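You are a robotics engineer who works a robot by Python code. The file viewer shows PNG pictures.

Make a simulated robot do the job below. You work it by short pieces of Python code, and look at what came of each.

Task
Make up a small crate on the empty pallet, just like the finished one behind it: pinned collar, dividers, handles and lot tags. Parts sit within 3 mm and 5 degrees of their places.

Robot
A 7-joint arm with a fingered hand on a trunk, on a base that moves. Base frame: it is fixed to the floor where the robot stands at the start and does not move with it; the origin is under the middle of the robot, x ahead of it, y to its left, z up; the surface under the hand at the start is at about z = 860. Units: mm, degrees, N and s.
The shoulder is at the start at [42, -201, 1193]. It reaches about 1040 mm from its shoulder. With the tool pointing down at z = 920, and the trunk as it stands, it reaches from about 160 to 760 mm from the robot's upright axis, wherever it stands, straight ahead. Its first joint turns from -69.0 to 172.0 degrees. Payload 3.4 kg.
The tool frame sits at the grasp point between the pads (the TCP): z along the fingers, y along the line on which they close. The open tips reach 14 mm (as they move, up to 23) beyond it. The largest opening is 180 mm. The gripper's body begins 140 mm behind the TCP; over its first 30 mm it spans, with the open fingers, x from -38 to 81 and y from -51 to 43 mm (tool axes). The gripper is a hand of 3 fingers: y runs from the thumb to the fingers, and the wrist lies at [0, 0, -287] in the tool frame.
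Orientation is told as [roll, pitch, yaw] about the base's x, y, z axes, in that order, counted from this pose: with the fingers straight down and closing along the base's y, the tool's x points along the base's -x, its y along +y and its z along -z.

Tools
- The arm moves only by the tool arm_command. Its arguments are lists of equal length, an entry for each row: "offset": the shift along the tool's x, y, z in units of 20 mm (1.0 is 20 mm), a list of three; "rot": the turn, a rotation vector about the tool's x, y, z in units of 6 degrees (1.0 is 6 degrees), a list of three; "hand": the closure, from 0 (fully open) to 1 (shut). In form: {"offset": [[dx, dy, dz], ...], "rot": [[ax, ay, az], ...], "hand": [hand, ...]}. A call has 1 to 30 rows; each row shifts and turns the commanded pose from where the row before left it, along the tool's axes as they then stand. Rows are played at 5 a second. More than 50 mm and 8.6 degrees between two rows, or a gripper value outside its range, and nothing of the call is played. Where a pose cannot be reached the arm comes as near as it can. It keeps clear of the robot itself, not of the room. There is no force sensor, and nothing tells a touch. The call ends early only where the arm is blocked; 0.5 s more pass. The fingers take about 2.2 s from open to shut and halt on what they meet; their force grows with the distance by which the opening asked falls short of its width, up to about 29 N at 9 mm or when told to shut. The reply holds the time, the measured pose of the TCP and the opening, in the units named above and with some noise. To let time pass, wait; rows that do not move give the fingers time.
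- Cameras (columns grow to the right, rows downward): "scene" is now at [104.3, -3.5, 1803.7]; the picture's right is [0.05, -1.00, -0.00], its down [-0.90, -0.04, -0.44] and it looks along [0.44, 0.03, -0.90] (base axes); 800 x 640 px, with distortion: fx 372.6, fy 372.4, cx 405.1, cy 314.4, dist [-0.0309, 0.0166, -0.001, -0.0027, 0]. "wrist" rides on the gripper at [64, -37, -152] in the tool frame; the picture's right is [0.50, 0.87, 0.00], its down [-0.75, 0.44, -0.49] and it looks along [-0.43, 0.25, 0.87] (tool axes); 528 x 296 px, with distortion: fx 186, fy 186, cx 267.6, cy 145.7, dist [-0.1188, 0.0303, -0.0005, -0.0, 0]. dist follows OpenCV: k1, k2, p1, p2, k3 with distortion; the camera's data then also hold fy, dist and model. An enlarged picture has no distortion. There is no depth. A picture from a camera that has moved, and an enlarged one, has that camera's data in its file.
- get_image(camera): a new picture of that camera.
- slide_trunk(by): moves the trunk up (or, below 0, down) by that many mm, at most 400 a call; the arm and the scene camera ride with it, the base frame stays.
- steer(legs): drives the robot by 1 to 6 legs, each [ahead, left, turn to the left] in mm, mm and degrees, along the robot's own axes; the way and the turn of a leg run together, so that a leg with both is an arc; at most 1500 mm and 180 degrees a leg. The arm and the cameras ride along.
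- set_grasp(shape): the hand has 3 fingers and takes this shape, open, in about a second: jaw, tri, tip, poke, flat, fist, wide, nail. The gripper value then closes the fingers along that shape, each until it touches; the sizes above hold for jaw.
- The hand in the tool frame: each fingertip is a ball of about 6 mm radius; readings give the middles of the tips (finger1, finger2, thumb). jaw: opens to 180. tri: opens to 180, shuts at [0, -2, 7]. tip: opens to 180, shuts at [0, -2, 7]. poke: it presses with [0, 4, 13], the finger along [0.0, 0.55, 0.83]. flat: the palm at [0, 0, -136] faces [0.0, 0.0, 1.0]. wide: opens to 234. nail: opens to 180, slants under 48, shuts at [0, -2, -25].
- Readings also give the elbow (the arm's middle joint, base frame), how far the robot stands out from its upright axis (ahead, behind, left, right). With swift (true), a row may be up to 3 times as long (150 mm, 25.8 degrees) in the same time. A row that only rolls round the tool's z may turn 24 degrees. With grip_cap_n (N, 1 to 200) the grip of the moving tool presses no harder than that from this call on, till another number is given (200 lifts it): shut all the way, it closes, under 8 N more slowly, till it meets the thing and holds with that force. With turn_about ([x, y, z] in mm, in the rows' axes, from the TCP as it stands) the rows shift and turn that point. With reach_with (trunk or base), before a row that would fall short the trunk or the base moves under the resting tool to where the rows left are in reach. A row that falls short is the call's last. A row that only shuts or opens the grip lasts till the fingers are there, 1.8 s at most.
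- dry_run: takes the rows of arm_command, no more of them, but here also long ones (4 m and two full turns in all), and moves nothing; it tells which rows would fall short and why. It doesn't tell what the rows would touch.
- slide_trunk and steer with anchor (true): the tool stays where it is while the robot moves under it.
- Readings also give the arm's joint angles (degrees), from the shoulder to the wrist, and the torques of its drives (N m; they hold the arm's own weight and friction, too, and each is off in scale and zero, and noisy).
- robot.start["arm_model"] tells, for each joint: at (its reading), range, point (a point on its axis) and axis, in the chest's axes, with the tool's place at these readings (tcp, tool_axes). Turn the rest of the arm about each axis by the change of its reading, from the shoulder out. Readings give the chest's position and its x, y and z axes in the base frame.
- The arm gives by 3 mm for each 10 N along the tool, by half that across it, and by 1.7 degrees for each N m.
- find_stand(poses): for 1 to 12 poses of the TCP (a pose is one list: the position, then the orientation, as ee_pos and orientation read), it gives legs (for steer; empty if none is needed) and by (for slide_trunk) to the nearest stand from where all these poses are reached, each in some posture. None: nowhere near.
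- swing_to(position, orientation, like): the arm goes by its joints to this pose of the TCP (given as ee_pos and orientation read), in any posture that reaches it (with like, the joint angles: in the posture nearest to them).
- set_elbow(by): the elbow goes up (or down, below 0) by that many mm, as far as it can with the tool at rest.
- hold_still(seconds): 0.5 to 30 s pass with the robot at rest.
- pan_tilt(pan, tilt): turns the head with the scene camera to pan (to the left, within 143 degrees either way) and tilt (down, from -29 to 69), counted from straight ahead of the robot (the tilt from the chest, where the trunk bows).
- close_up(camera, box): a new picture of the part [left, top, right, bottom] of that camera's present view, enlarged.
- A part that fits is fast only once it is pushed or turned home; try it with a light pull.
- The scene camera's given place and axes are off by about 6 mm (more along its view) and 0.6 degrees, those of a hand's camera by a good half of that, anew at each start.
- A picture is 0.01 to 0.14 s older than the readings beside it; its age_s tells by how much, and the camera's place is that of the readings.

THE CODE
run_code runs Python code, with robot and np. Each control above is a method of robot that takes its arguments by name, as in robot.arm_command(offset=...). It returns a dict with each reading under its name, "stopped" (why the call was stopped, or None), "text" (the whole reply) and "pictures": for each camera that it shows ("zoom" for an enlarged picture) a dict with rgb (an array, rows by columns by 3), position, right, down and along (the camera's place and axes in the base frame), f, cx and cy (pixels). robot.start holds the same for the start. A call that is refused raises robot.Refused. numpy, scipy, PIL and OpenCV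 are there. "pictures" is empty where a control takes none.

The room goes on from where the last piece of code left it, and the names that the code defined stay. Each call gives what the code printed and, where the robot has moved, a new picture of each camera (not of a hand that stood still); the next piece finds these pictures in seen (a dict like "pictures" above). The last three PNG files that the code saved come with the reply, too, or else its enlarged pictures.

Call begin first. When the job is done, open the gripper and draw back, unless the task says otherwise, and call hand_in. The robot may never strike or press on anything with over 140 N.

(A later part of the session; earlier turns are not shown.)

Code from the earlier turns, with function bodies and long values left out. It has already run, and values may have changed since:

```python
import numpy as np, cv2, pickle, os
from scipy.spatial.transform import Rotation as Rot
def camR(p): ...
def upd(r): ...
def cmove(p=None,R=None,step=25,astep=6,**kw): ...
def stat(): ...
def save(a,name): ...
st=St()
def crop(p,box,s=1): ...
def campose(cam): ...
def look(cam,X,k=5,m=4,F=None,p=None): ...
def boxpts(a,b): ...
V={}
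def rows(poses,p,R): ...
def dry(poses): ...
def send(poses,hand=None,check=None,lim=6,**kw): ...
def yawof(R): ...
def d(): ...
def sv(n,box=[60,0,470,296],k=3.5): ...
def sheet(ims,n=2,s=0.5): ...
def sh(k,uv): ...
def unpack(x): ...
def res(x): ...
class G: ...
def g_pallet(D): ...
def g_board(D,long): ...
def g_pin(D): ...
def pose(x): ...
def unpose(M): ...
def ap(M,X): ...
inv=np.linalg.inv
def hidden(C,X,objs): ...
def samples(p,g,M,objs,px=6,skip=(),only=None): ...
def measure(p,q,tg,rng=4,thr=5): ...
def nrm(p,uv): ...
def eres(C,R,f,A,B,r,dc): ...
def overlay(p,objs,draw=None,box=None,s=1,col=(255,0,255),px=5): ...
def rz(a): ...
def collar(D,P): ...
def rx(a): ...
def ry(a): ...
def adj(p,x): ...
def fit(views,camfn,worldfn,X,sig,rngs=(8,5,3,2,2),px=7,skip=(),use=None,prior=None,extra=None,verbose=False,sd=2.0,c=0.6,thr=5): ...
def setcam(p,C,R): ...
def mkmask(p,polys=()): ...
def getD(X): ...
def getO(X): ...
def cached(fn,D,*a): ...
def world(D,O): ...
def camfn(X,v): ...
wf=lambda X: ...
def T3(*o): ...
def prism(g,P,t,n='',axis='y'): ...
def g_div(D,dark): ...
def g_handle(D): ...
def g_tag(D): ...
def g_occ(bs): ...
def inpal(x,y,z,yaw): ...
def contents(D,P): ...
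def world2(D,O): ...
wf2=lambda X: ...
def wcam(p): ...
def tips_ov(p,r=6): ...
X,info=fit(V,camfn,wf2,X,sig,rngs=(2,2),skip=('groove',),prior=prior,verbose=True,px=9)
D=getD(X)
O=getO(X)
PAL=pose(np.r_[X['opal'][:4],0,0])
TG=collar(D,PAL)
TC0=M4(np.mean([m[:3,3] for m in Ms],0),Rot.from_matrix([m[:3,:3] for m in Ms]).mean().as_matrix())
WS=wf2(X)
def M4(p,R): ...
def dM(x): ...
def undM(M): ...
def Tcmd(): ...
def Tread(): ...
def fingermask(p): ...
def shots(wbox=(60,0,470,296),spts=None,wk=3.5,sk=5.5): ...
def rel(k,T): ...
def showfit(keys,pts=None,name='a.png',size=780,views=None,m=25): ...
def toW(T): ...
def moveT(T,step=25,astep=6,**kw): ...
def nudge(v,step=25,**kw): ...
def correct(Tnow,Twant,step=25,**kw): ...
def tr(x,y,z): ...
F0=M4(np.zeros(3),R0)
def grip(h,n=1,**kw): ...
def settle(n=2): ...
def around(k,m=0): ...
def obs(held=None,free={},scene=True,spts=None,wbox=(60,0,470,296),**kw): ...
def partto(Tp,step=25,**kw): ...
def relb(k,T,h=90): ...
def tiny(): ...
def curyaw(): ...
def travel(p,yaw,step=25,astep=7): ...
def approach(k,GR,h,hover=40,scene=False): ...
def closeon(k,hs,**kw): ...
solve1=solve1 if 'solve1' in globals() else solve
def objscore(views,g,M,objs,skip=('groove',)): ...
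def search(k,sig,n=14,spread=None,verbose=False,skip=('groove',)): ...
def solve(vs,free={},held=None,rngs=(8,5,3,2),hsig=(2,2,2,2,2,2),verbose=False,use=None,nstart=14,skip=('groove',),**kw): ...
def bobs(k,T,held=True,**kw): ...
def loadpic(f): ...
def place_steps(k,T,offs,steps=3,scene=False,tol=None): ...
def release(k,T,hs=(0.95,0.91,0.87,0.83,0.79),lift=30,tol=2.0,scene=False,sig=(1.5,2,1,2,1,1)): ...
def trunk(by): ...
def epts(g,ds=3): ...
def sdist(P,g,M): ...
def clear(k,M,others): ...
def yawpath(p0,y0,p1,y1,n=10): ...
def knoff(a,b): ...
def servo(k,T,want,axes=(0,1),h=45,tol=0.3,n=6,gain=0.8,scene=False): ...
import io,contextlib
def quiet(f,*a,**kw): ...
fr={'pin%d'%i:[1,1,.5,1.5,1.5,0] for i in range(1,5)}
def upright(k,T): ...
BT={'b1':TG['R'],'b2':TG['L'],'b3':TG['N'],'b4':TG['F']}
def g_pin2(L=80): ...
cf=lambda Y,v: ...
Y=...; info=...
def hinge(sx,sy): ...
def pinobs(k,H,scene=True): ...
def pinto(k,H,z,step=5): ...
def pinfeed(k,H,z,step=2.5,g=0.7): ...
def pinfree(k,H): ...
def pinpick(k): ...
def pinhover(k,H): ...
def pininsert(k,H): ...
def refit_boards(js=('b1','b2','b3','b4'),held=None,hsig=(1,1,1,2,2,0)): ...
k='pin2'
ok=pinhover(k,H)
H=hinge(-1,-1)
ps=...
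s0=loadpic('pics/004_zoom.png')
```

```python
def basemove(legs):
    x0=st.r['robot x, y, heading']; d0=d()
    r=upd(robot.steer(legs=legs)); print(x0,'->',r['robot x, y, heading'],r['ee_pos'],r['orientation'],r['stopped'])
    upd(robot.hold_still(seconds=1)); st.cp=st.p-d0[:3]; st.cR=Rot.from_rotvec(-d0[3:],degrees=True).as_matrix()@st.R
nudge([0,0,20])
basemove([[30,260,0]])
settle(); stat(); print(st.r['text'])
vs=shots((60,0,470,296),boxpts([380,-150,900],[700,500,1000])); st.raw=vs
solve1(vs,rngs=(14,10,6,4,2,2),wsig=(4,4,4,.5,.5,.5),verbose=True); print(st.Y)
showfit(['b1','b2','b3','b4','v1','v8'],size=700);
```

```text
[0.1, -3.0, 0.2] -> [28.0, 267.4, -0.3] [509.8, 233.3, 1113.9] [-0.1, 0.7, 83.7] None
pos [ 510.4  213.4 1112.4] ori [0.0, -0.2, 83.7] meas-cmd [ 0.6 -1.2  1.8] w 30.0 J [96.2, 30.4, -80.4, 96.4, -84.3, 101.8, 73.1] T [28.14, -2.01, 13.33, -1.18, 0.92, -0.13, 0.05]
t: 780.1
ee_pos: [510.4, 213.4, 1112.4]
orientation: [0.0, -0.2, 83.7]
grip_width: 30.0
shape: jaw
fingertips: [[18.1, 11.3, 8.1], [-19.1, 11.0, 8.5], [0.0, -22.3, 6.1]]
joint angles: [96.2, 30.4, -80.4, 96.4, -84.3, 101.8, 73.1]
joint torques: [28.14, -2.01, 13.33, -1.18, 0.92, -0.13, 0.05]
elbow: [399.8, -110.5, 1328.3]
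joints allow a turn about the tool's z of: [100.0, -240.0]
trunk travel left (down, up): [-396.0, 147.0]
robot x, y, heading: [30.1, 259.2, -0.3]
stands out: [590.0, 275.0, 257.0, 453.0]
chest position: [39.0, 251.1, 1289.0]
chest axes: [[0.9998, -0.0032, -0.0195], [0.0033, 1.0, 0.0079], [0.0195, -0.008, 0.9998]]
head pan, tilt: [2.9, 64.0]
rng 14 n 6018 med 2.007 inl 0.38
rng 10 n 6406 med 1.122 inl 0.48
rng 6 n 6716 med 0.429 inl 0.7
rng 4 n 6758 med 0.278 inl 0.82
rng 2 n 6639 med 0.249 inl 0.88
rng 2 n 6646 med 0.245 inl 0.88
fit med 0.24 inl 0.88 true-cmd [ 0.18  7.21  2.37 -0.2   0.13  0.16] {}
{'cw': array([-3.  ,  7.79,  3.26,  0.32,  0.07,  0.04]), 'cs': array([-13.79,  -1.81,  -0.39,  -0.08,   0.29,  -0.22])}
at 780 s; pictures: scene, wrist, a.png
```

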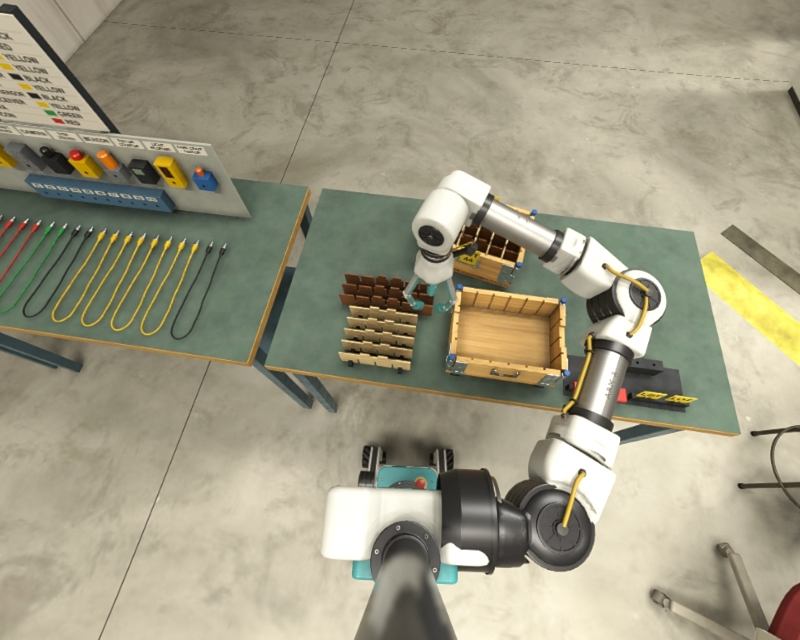

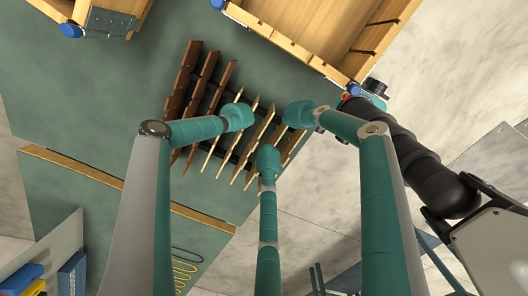

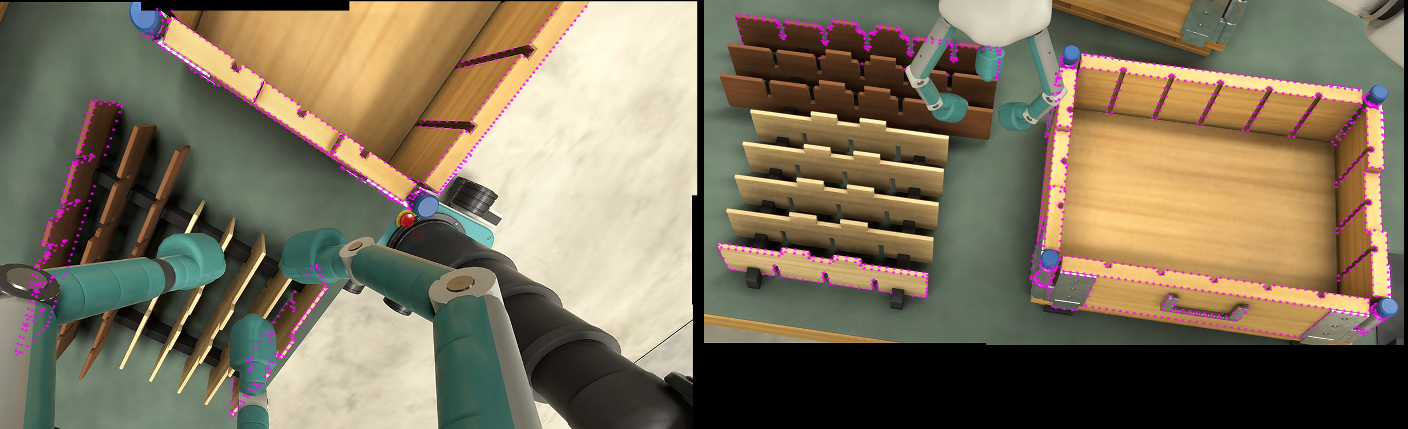

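```python
def rebase(g=1.0):
    p=st.raw['w']; Tr_=M4(p['tp'],p['tR']); Tc=M4(p['position'],camR(p))@inv(TC0); Tr_[:3,3]=(Tr_[:3,3]+Tc[:3,3])/2
    Tn=st.B@Tr_; yaw=Rot.from_matrix(st.T[:3,:3]@Tn[:3,:3].T).as_rotvec(degrees=True)[2]*g
    c=Tn[:3,3]; e=(st.T[:3,3]-c)*g*[1,1,0]
    st.B=tr(*(c+e))@pose([0,0,0,yaw])@tr(*(-c))@st.B; print('B',unpose(st.B))
rebase()
VV={}
def grab(n,scene=False):
    settle(); vs=shots((60,0,470,296),ap(inv(st.B),boxpts([370,-170,900],[720,200,1010])) if scene else None); st.raw=vs
    solve1(vs,rngs=(8,5,3,2,2)); 
    for v in vs: VV[v+n]=st.vs[v]
grab('0',True); rebase(.5); print(st.Y)
travel([530,-50,1080],83.74); grab('1'); rebase(.3)
travel([560,30,1080],173.74); grab('2'); rebase(.3)
travel([470,70,1080],263.74); grab('3'); rebase(.25)
travel([470,40,1080],173.74); travel([460,0,1080],20); grab('4'); rebase(.2)
def jointfit(VV,free,rngs=(3,2,2)):
    Y={'c'+v:np.zeros(6) for v in VV}; sg={'c'+v:np.array([1,1,1,.2,.2,.2]) for v in VV}
    for j in free: Y['o'+j]=np.zeros(6); sg['o'+j]=np.array(free[j],float)
    def cf(Y,v):
        M=M4(VV[v]['position'],camR(VV[v]))@dM(Y['c'+v]); return M[:3,3],M[:3,:3]
    def wf(Y):
        W=dict(WS)
        for j in free: W[j]=(WS[j][0],WS[j][1]@dM(Y['o'+j]))
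        return W
    Y,info=fit(VV,cf,wf,Y,sg,rngs=rngs,px=6,skip=('groove',)); WS.update(wf(Y)); print('joint',info['med'],info['inl']); return Y,info
fr={j:[.6,.6,.2,.3,.05,.3] for j in BT}; fr.update({'pin%d'%i:[1,1,1,1,1,0] for i in range(1,5)}); fr['pal']=[1,1,.05,.02,.02,.3]
Y,info=jointfit(VV,fr); print('pal',Y['opal'])
for j in BT: print(j,rel(j,BT[j]),info['S']['o'+j])
for i in range(1,5): print(unpose(inv(PAL)@WS['pin%d'%i][1]))
tiny()
```

```text
B [-0.45  8.1   0.   -0.01  0.    0.  ]
t: 780.6
ee_pos: [510.1, 235.6, 1113.3]
orientation: [-0.2, 0.6, 83.9]
grip_width: 30.0
shape: jaw
fingertips: [[18.1, 11.3, 8.1], [-19.1, 11.0, 8.5], [0.0, -22.3, 6.1]]
joint angles: [96.3, 29.7, -80.5, 96.2, -84.3, 101.8, 73.4]
joint torques: [27.69, 1.07, 14.31, -1.49, 0.97, -0.12, -0.01]
elbow: [402.4, -100.9, 1327.3]
joints allow a turn about the tool's z of: [100.0, -240.0]
trunk travel left (down, up): [-396.0, 147.0]
robot x, y, heading: [31.9, 265.5, -0.3]
stands out: [589.0, 269.0, 257.0, 434.0]
chest position: [39.6, 269.0, 1289.8]
chest axes: [[0.9998, -0.003, -0.0195], [0.0029, 1.0, -0.0037], [0.0195, 0.0036, 0.9998]]
head pan, tilt: [2.9, 64.0]
Traceback (most recent call last):
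  File "code84", line 13, in <module>
    grab('0',True); rebase(.5); print(st.Y)
    ~~~~^^^^^^^^^^
  File "code84", line 10, in grab
    settle(); vs=shots((60,0,470,296),ap(inv(st.B),boxpts([370,-170,900],[720,200,1010])) if scene else None); st.raw=vs
    ~~~~~~^^
RuntimeError: deviation [ 0.3 21.   2.7]
at 781 s; pictures: scene, wrist
```

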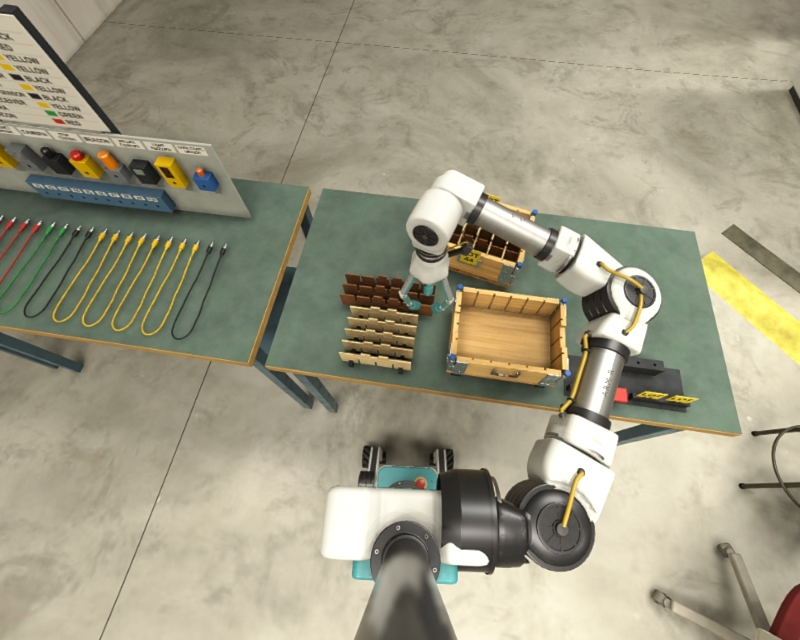

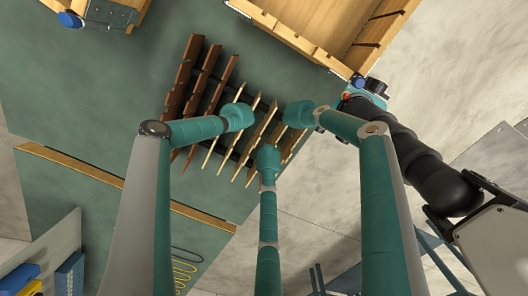

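```python
st.B=np.eye(4)
for i in range(14):
    r=upd(robot.hold_still(seconds=0.7 if i<8 else 3.1)); print(r['t'],r['ee_pos'],r['robot x, y, heading'],r['chest position'])
tiny()
```

```text
781.3 [509.0, 230.0, 1112.6] [26.9, 265.2, -0.3] [40.3, 259.5, 1290.4]
782.0 [510.5, 220.7, 1111.9] [30.7, 261.0, -0.2] [39.8, 252.3, 1289.8]
782.7 [511.2, 219.5, 1112.2] [30.7, 260.7, -0.2] [40.7, 255.5, 1290.1]
783.4 [510.3, 224.7, 1111.9] [29.1, 259.1, -0.2] [38.8, 259.5, 1289.5]
784.1 [510.0, 224.1, 1112.3] [29.1, 259.4, -0.2] [38.8, 259.0, 1289.5]
784.8 [509.1, 224.5, 1113.3] [29.1, 259.2, -0.2] [39.3, 258.9, 1289.2]
785.5 [509.1, 224.3, 1113.3] [29.1, 259.2, -0.2] [39.3, 258.8, 1289.2]
786.2 [509.1, 224.4, 1113.3] [29.1, 259.2, -0.2] [39.3, 258.7, 1289.2]
789.3 [509.1, 224.4, 1113.3] [29.1, 259.2, -0.2] [39.3, 258.7, 1289.2]
792.4 [509.1, 224.5, 1113.3] [29.1, 259.2, -0.2] [39.3, 258.7, 1289.2]
795.5 [509.1, 224.5, 1113.3] [29.1, 259.2, -0.2] [39.3, 258.7, 1289.2]
798.6 [509.1, 224.5, 1113.3] [29.1, 259.2, -0.2] [39.3, 258.7, 1289.2]
801.7 [509.1, 224.5, 1113.3] [29.1, 259.2, -0.2] [39.3, 258.7, 1289.2]
804.8 [509.1, 224.5, 1113.3] [29.1, 259.2, -0.2] [39.3, 258.7, 1289.2]
at 805 s; pictures: scene, wrist, a.png
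```

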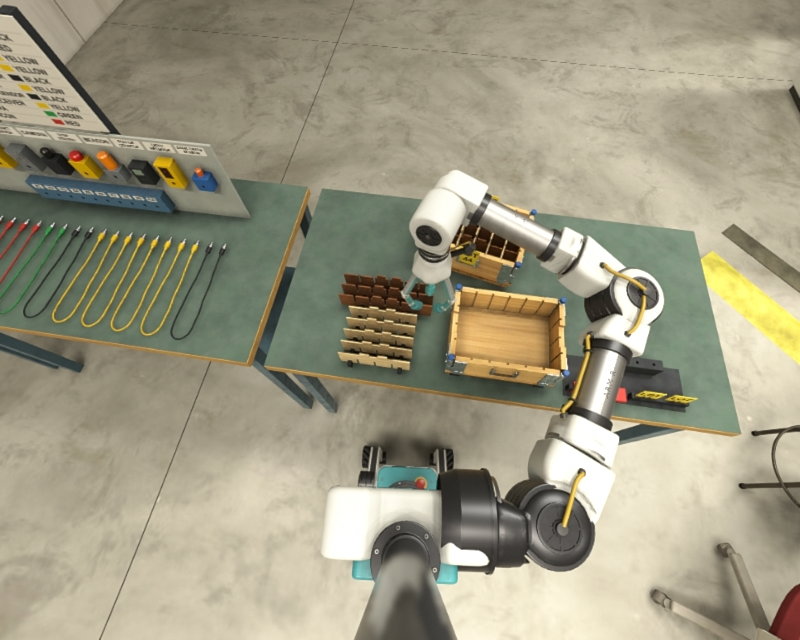

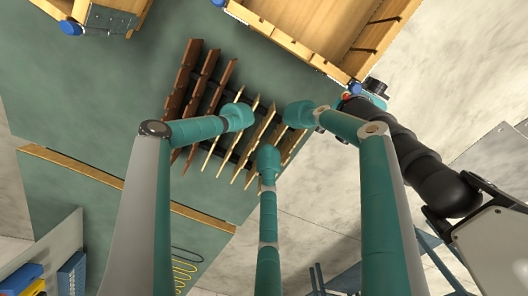

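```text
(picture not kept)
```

```python
st.cp=st.p.copy(); st.cR=st.R.copy(); print(st.r['orientation'])
VV={}
def grab(n,scene=False):
    settle(); vs=shots((60,0,470,296),ap(inv(st.B),boxpts([370,-170,900],[720,200,1010])) if scene else None); st.raw=vs
    solve1(vs,rngs=(8,5,3,2,2)); 
    for v in vs: VV[v+n]=st.vs[v]
grab('0',True); print(st.Y)
travel([530,-50,1080],83.74); grab('1')
travel([560,30,1080],173.74); grab('2')
travel([470,70,1080],263.74); grab('3')
travel([470,40,1080],173.74); travel([460,0,1080],20); grab('4')
def jointfit(VV,free,rngs=(3,2,2)):
    Y={'c'+v:np.zeros(6) for v in VV}; sg={'c'+v:np.array([1,1,1,.2,.2,.2]) for v in VV}
    for j in free: Y['o'+j]=np.zeros(6); sg['o'+j]=np.array(free[j],float)
    def cf(Y,v):
        M=M4(VV[v]['position'],camR(VV[v]))@dM(Y['c'+v]); return M[:3,3],M[:3,:3]
    def wf(Y):
        W=dict(WS)
        for j in free: W[j]=(WS[j][0],WS[j][1]@dM(Y['o'+j]))
        return W
    Y,info=fit(VV,cf,wf,Y,sg,rngs=rngs,px=6,skip=('groove',)); WS.update(wf(Y)); print('joint',info['med'],info['inl']); return Y,info
fr={j:[.6,.6,.2,.3,.05,.3] for j in BT}; fr.update({'pin%d'%i:[1,1,1,1,1,0] for i in range(1,5)}); fr['pal']=[1,1,.05,.02,.02,.3]
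Y,info=jointfit(VV,fr); print('pal',Y['opal'])
for j in BT: print(j,rel(j,BT[j]),info['S']['o'+j])
for i in range(1,5): print(unpose(inv(PAL)@WS['pin%d'%i][1]))
tiny()
```

```text
[-0.1, 0.1, 83.7]
fit med 0.26 inl 0.89 true-cmd [ 0.93  0.18 -0.48 -0.03  0.02  0.01] {}
{'cw': array([-0.98,  0.25, -0.19,  0.02,  0.03,  0.01]), 'cs': array([-1.6 , -2.  ,  0.5 , -0.1 ,  0.1 , -0.03])}
fit med 0.25 inl 0.88 true-cmd [ 0.23 -0.57 -1.5  -0.12 -0.03 -0.04] {}
fit med 0.20 inl 0.92 true-cmd [ 0.66  0.22 -1.4   0.02  0.07 -0.1 ] {}
fit med 0.25 inl 0.90 true-cmd [ 0.64  0.09  0.11 -0.14 -0.21  0.04] {}
fit med 0.21 inl 0.88 true-cmd [ 0.69  0.57 -0.33 -0.39  0.25  0.1 ] {}
joint 0.18491176101929724 0.906032996798818
pal [ 0.01  0.29 -0.02 -0.   -0.    0.02]
b1 [-0.19 -0.21 -0.27  0.11 -0.    0.07] [0.08 0.06 0.11 0.15 0.04 0.03]
b2 [ 0.48 -0.27 -0.17  0.23  0.01  0.11] [0.06 0.06 0.1  0.06 0.04 0.03]
b3 [ 0.29 -0.53 -0.24  0.12  0.   -0.01] [0.08 0.06 0.09 0.08 0.04 0.02]
b4 [-0.19  0.2  -0.19  0.11  0.   -0.04] [0.07 0.05 0.1  0.06 0.04 0.02]
[ 104.07 -144.25  101.47    5.97   -0.04   -0.16]
[-104.23 -144.57  101.34    5.97    0.46   -0.17]
[104.3  143.4  101.33   6.34   0.15  -0.03]
[-103.32  144.14  101.46    6.41    0.07   -0.12]
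at 828 s; pictures: scene, wrist, a.png
```

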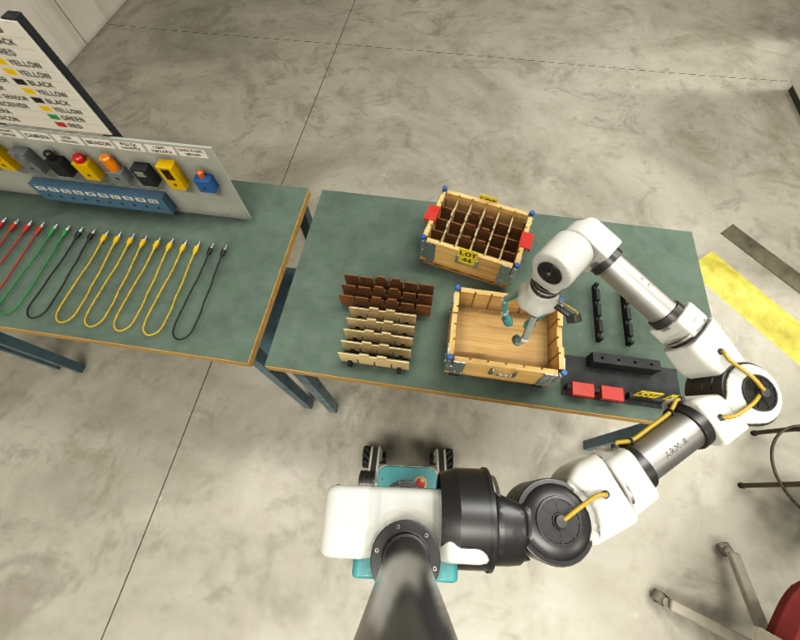

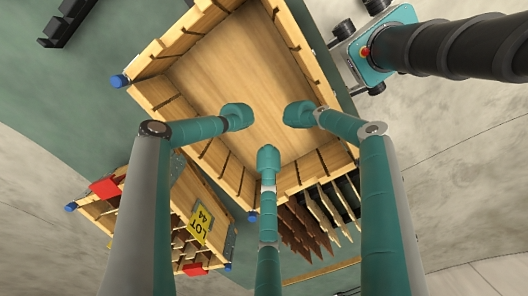

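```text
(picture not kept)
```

```python
def divpick(k,gx=-19,gz=11,cap=200,lift=45):
    GRd=tr(gx,3.0,gz)@F0; Tg=WS[k][1]@GRd
    if st.cp[2]<1050: nudge([0,0,1060-st.cp[2]])
    grip(0.87); travel([Tg[0,3],Tg[1,3]-30,1060],83.74); moveT(tr(0,0,30)@Tg,step=15); settle()
    quiet(obs,None,{k:[1,1,.3,1,.3,.5]},scene=False); print('  part',st.Y['o'+k],st.sc); assert st.sc[k]>0.55
    Tg=pose(unpose(WS[k][1])[:4])@GRd
    correct(st.T,Tg,step=6); settle(); quiet(obs,None,{},scene=False); e=undM(inv(Tg)@st.T); print('  at',e)
    if np.abs(e[:3]).max()>1.0: correct(st.T,Tg,step=1); settle()
    grip(0.93,2); grip(1.0,1,grip_cap_n=cap); w,f=grip(1.0,4); print('  closed',w,f.tolist())
    st.G=inv(tr(gx,2,gz)@F0)
    nudge([0,0,lift],step=4); settle()
    obs(k,hsig=(1.5,1.5,1.5,3,3,2),nstart=24); assert st.sc[k]>0.5
k='v8'; divpick(k); showfit([k],size=780);
```

```text
part [ 0.09  0.1   0.01  0.09 -0.1  -0.03] {'v8': np.float64(0.77)}

  at [-0.22 -0.31  0.24  0.09 -0.26 -0.11]
  closed 5.7 [[3.6, 4.3, 6.0], [-4.3, 4.0, 5.7], [0.3, -6.1, 5.0]]
fit med 0.20 inl 0.90 true-cmd [ 1.05 -0.46 -2.66 -0.11 -0.07  0.17] {'v8': ' w:n444/inl0.90 s:n253/inl0.95'}
  score {'v8': np.float64(0.81)}
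  G [-19.02  -1.56   9.31   2.56   1.52   0.51]
at 846 s; pictures: scene, wrist, a.png
```

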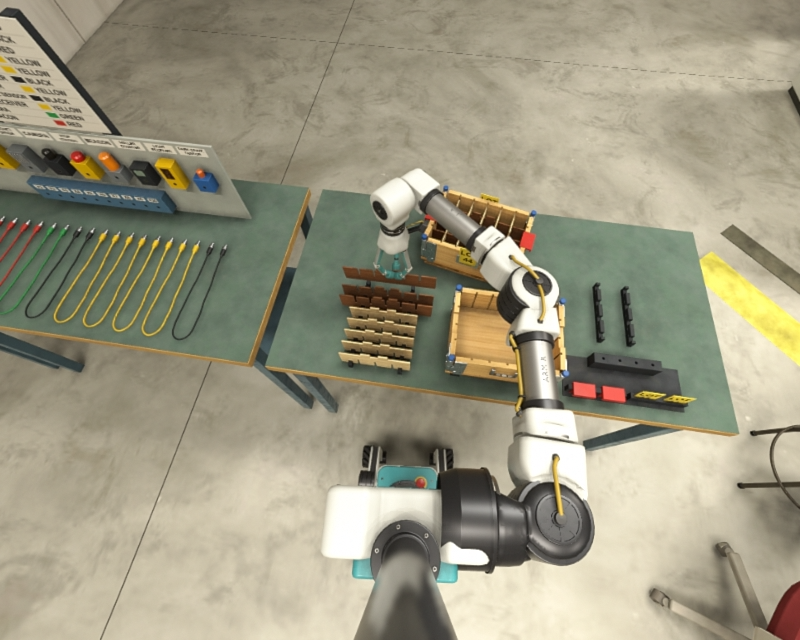

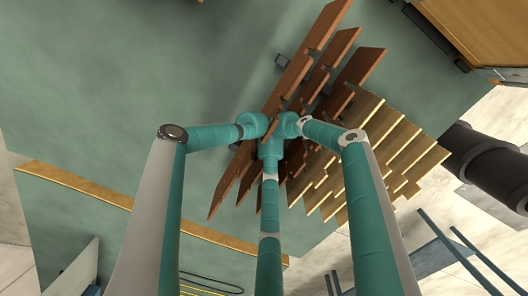

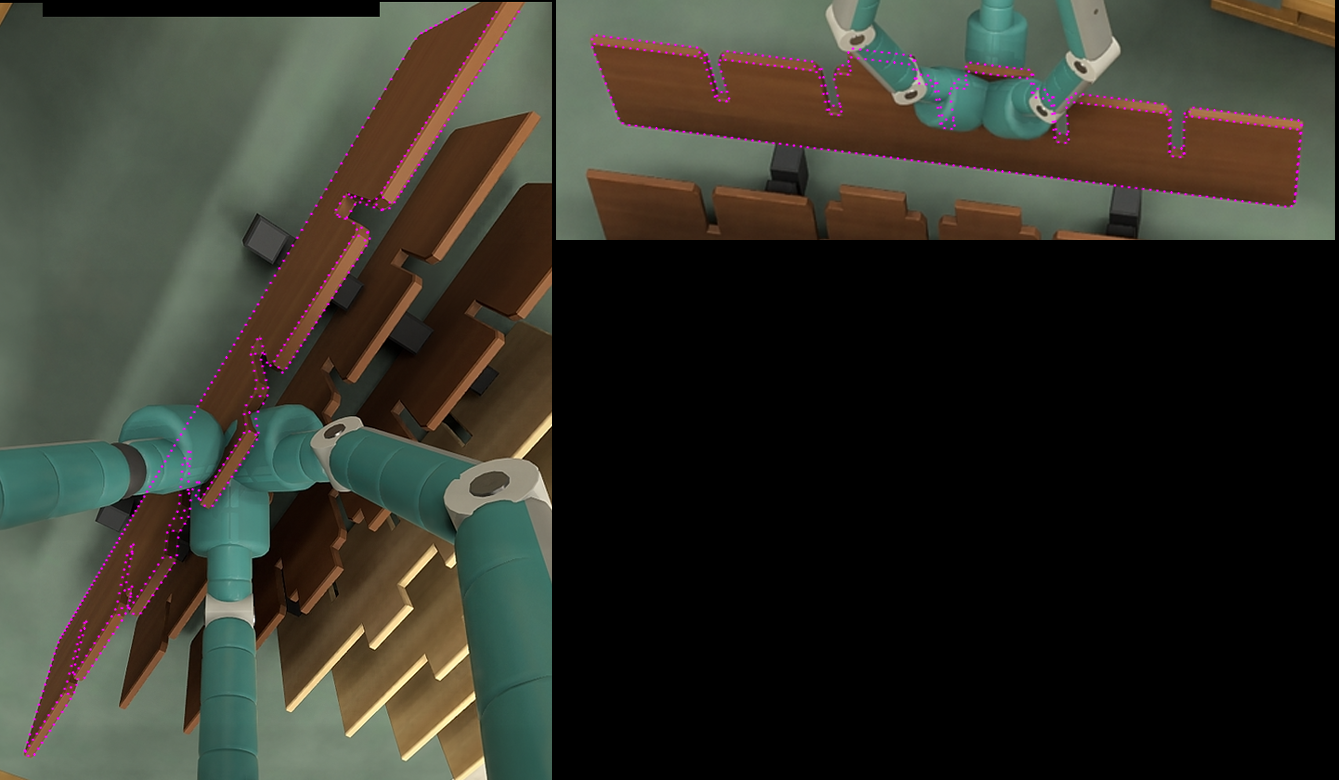

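```python
def grooves(key):
    """two groove frames (origin: top of groove on its centre line at the groove's floor; x = outward along divider; y lateral; z up), for divider ends X=-,+"""
    T=TG[key]; out=[]
    for s in(-1,1):
        L=141 if key[0]=='D' else 101; nom=ap(T,[s*L,0,10]); best=None
        for j in (('b1','b2') if key[0]=='D' else ('b3','b4')):
            for x in (np.arange(-1,2)*49 if key[0]=='D' else np.arange(-2,3)*46):
                q=ap(WS[j][1],[x,-2,-10 if (key[0]=='D' and x==0) else 0]); dd=np.linalg.norm(q-nom)
                if best is None or dd<best[0]: best=(dd,q)
        out.append(best[1])
    return out
def divT(key,flip=False):
    a,b=grooves(key); c=(a+b)/2; e=b-a; yaw=np.degrees(np.arctan2(e[1],e[0]))+(180 if flip else 0)
    return pose([c[0],c[1],PAL[2,3]+74.46,yaw]),c[2]-(PAL[2,3]+74.46),np.linalg.norm(e)/2
def ends(k,T,zt,Lg):
    L=140 if k in('v6','v7','v8') else 100; o=[]
    for s in(-1,1):
        pb=ap(inv(T)@WS[k][1],[s*L,0,-VH]); pt=ap(inv(T)@WS[k][1],[s*L,0,0]); h=pb[2]-zt
        u=np.clip(-h/(pt[2]-pb[2]),0,1); pm=pb+(pt-pb)*u
        o.append([pb[1],pm[1],Lg-s*pb[0],h])
    return np.array(o)
VH=67.3
def dobs(k,T,zt,Lg,scene=True,hsig=(1,1,1,2,2,1.5)):
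    L=Lg+25
    vs=shots((60,0,470,296),ap(inv(st.B),np.r_[ap(PAL,boxpts([-112,-152,30],[112,152,95])),around(k)]) if scene else None); st.raw=vs
    with contextlib.redirect_stdout(io.StringIO()): solve(vs,{},k,hsig=hsig,nstart=18)
    E=ends(k,T,zt,Lg); r=rel(k,T)
    print('  z %.1f x %.2f y %.2f rot'%(r[2],r[0],r[1]),r[3:],'| -end lat %.2f/%.2f gap %.1f h %.1f | +end lat %.2f/%.2f gap %.1f h %.1f'%tuple(E.ravel()),'| G',undM(st.G@F0).round(1),'sc',st.sc[k],'m%.2f'%st.info['med'])
    return E
key='D2'; T,zt,Lg=divT(key); print(rel(k,T) ,zt,Lg,undM(inv(TG[key])@T))
nudge([0,0,1105-st.cp[2]],step=15); cmove([545,250,1105],step=18); partto(T@tr(0,0,115),step=18); partto(T@tr(0,0,zt+VH+14),step=6); settle()
E=dobs(k,T,zt,Lg,hsig=(1.5,1.5,1.5,3,3,2))
vs_=st.vs; M0=WS[k][1]; cf=lambda Y,v:(vs_[v]['position'],camR(vs_[v])); nm=['vH','vsd','vsw','vc','vt','vbc','vew']
Y,info=fit(vs_,cf,lambda Y:dict(WS,**{k:(g_div(dict(D,**dict(zip(nm,Y['d']))),1),M0@dM(Y['h']))}),{'h':np.zeros(6),'d':np.array([D[n] for n in nm])},{'h':np.ones(6),'d':np.ones(7)*2},rngs=(4,3,2,2),px=3,use=lambda j:j==k); print(Y,info['S'])
showfit([k,'b1','b2'],size=780);
```

```text
[349.86 -91.31  -2.46  -2.64   1.28  -0.4 ] 15.305308177879283 140.77878783687336 [ 0.05 -0.34 -0.    0.    0.   -0.06]
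  z 94.6 x -0.55 y -0.90 rot [-0.18  0.8  -0.07] | -end lat -0.95/-0.95 gap -0.7 h 13.9 | +end lat -1.29/-1.29 gap 2.3 h 10.0 | G [-19.1  -1.7   9.4   2.9   2.1   0.7] sc 0.77 m0.20
{'h': array([-0.06,  0.02, -0.03,  0.  , -0.01,  0.  ]), 'd': array([64.85, 33.82,  5.51,  1.82,  3.94,  2.48, 25.42])} {'h': array([0.05, 0.03, 0.08, 0.05, 0.05, 0.02]), 'd': array([0.19, 0.31, 0.13, 0.13, 0.04, 1.04, 0.28])}
at 857 s; pictures: scene, wrist, a.png
```

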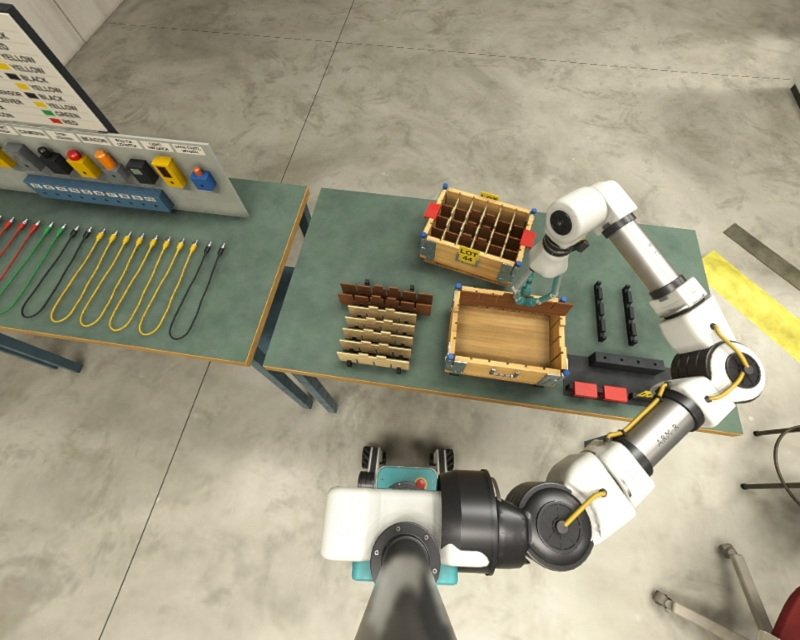

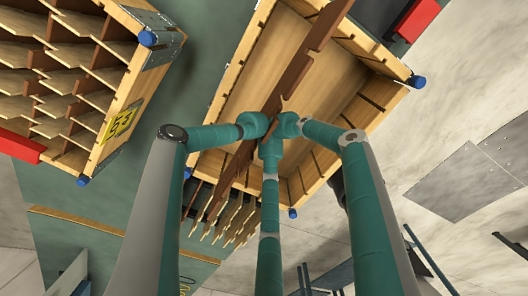

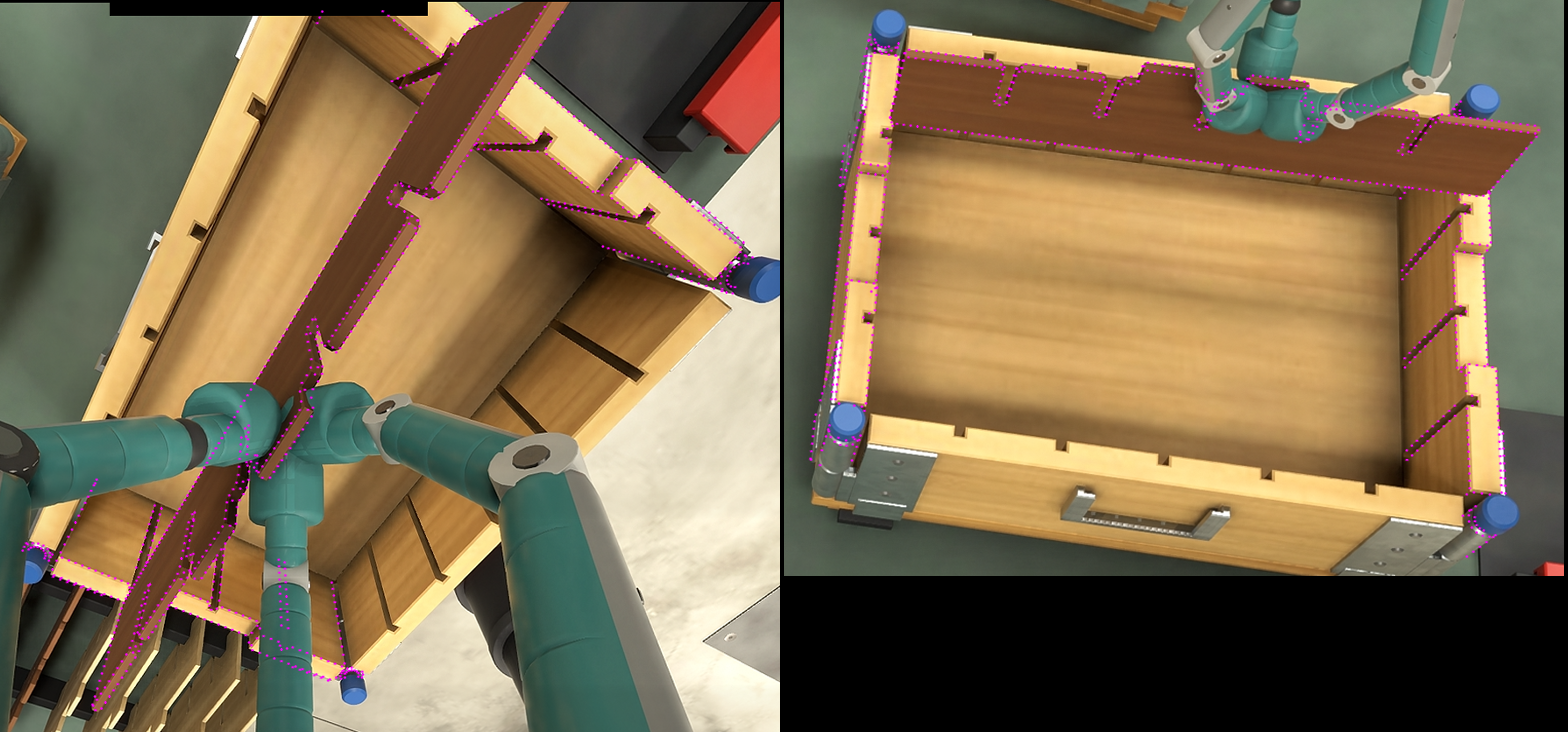

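```python
def divpose(T,zt,hm,hp,L,lat=0):
    """bottom corners at heights hm (- end), hp (+ end) above groove tops"""
    a=-np.degrees(np.arcsin((hp-hm)/(2*L)))
    return T@pose([0,lat,zt+(hm+hp)/2,0,0,a])@tr(0,0,VH)
def divto(k,Tw,step=3): correct(WS[k][1],Tw,step=step,astep=1.0); settle()
def dshift(T,v,step=2): nudge(T[:3,:3]@np.array(v,float),step=step); settle()
divto(k,divpose(T,zt,9,2.5,140)); E=dobs(k,T,zt,Lg)
for i in range(4):
    if abs(E[1,0])<0.35 and abs(E[1,2]-E[0,2])<1.6: break
    dshift(T,[0.7*(E[1,2]-E[0,2])/2,-0.8*E[1,0],0]); E=dobs(k,T,zt,Lg)
tiny()
```

```text
z 88.3 x 2.08 y -0.44 rot [-0.18  1.32 -0.08] | -end lat -0.43/-0.43 gap 1.4 h 8.9 | +end lat -0.86/-0.86 gap 0.3 h 2.5 | G [-19.1  -1.7   9.5   2.9   2.1   0.7] sc 0.72 m0.21
  z 88.6 x 1.41 y 0.09 rot [-0.21  1.29 -0.07] | -end lat 0.02/0.02 gap 0.7 h 9.2 | +end lat -0.33/-0.33 gap 0.9 h 2.9 | G [-19.1  -1.7   9.6   2.9   2.1   0.7] sc 0.74 m0.21
at 860 s; pictures: scene, wrist, a.png
```

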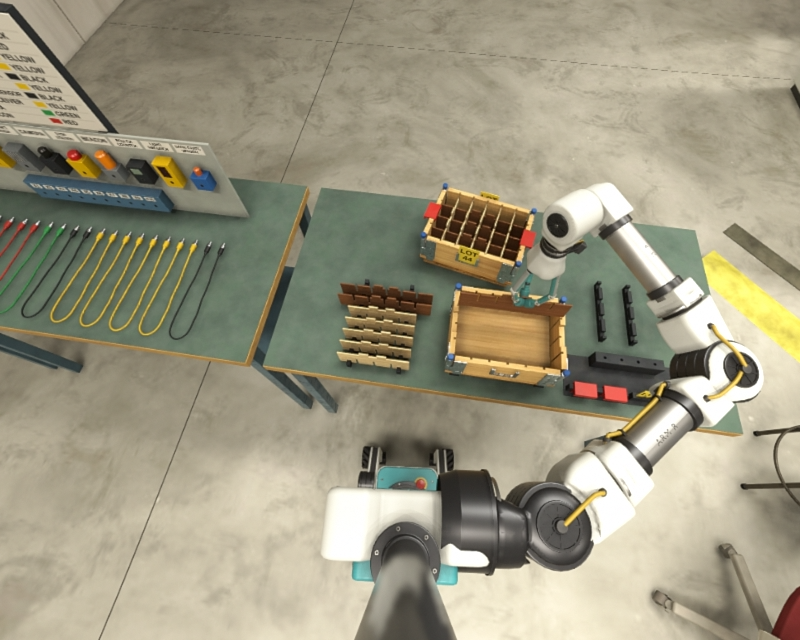

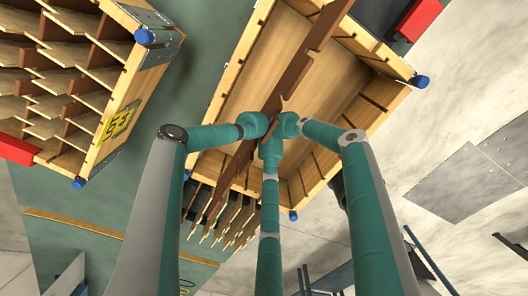

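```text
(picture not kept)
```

```python
dshift(T,[0,0.15,-7.5],step=1.5); E=dobs(k,T,zt,Lg); tiny()
```

```text
z 80.5 x 0.79 y 0.22 rot [-0.24  1.28 -0.09] | -end lat 0.16/0.16 gap 0.1 h 1.1 | +end lat -0.27/-0.25 gap 1.5 h -5.2 | G [-19.1  -1.7   9.5   3.    2.1   0.7] sc 0.77 m0.20
at 863 s; pictures: scene, wrist, a.png
```

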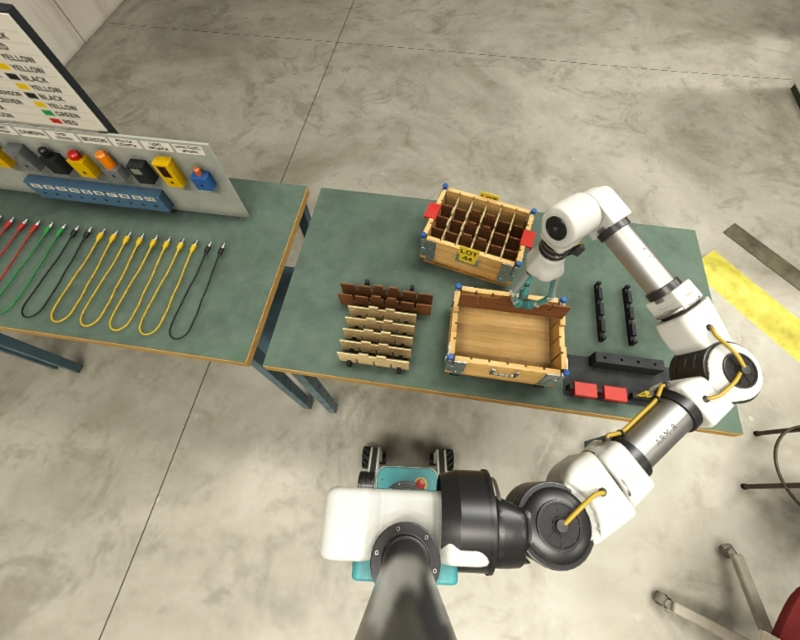

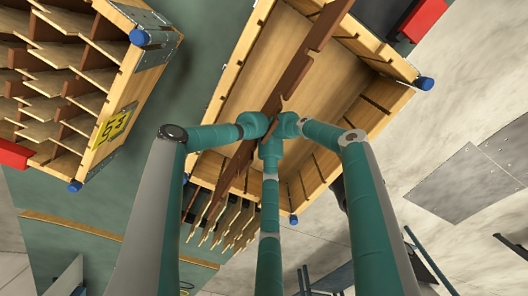

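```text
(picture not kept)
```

```python
dshift(T,[0.4,0,-7],step=1.5); E=dobs(k,T,zt,Lg)
if E[:,3].max()<-3:
    divto(k,divpose(T,zt,-18,-18,140),step=2); E=dobs(k,T,zt,Lg)
tiny()
```

```text
z 74.2 x 1.02 y 0.52 rot [-0.24  1.28 -0.1 ] | -end lat 0.49/0.52 gap 0.3 h -5.2 | +end lat -0.03/0.02 gap 1.3 h -11.5 | G [-19.1  -1.7   9.5   3.    2.1   0.8] sc 0.76 m0.19
  z 65.4 x 0.50 y -0.84 rot [0.41 0.37 0.01] | -end lat -0.38/-0.50 gap 0.8 h -16.3 | +end lat -0.33/-0.46 gap 0.7 h -18.1 | G [-19.1  -1.6   9.5   2.6   2.3   0.7] sc 0.78 m0.19
at 867 s; pictures: scene, wrist, a.png
```

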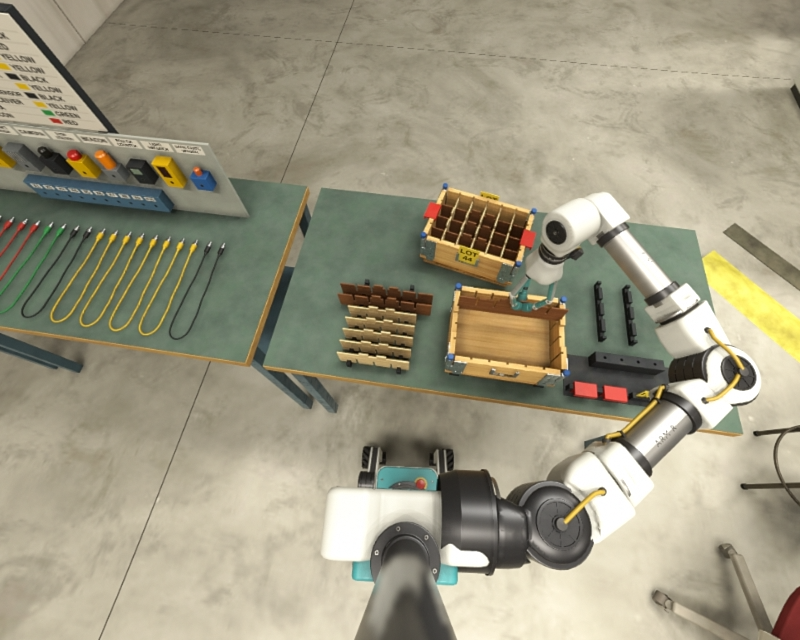

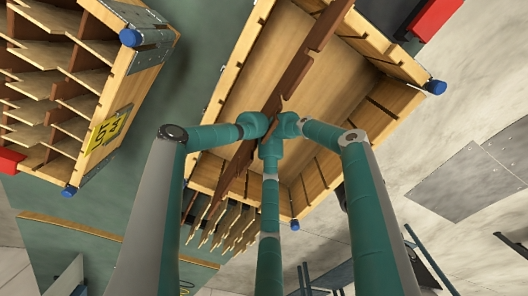

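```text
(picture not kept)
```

```python
def dfeed(k,T,zt,Lg,z,step=3,g=0.6,scene=True):
    r=rel(k,T); Tw=T@dM(np.r_[r[:2]*(1-g),z,r[3:]*(1-g)])
    divto(k,Tw,step=step); E=dobs(k,T,zt,Lg,scene=scene); r=rel(k,T)
    assert st.sc[k]>0.45,'poor fit'
    assert r[2]<max(z,0)+2.0 and abs(r[4])<1.2,'did not advance'
def divfinish(k,T,zt,Lg,zs=(45,22,3)):
    for z_ in zs: dfeed(k,T,zt,Lg,z_)
    dfeed(k,T,zt,Lg,-1.0,step=1.5)
    for h in (0.96,0.92,0.88): w,f=grip(h,2)
    settle(); quiet(obs,None,{k:[1,1,1,1,.5,.3]},scene=False); print('  opened',f.tolist(),rel(k,T),st.sc)
    assert np.abs(rel(k,T)[:3]).max()<1.5
    nudge([0,0,30],step=5); settle(); quiet(obs,None,{k:[1,1,1,1,.5,.3]},scene=True); print('  lifted',rel(k,T),st.sc)
    assert np.abs(rel(k,T)[:3]).max()<1.5 and st.sc[k]>0.45
divfinish(k,T,zt,Lg); showfit([k],size=600);
```

```text
z 44.0 x 0.61 y 0.28 rot [-0.4  -0.11 -0.12] | -end lat 0.11/0.38 gap 1.5 h -38.9 | +end lat -0.49/-0.23 gap 0.0 h -38.3 | G [-19.   -1.7   9.5   3.1   2.4   0.8] sc 0.76 m0.18
  z 22.3 x -0.11 y -0.52 rot [ 0.01 -0.2   0.01] | -end lat -0.53/-0.54 gap 0.9 h -60.8 | +end lat -0.50/-0.50 gap 0.7 h -59.8 | G [-18.9  -1.6   9.4   2.7   2.3   0.7] sc 0.75 m0.19
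  z 3.1 x -0.45 y 0.48 rot [-0.3  -0.04 -0.  ] | -end lat 0.13/0.48 gap 0.4 h -79.6 | +end lat 0.12/0.47 gap 1.2 h -79.4 | G [-19.1  -1.6   9.4   3.5   2.    0.7] sc 0.78 m0.18
  z -0.2 x 0.03 y 0.08 rot [-0.2  -0.03 -0.15] | -end lat 0.21/0.44 gap 0.8 h -82.9 | +end lat -0.51/-0.28 gap 0.7 h -82.8 | G [-19.   -1.6   9.3   3.4   2.    0.8] sc 0.78 m0.18

  opened [[14.6, 9.2, 6.6], [-13.3, 8.8, 7.3], [-0.8, -17.1, 6.7]] [-0.38 -0.25  0.26  0.05  0.32  0.09] {'v8': np.float64(0.77)}

  lifted [-0.18 -0.09 -0.16 -0.02 -0.05  0.02] {'v8': np.float64(0.76)}
at 884 s; pictures: scene, wrist, a.png
```

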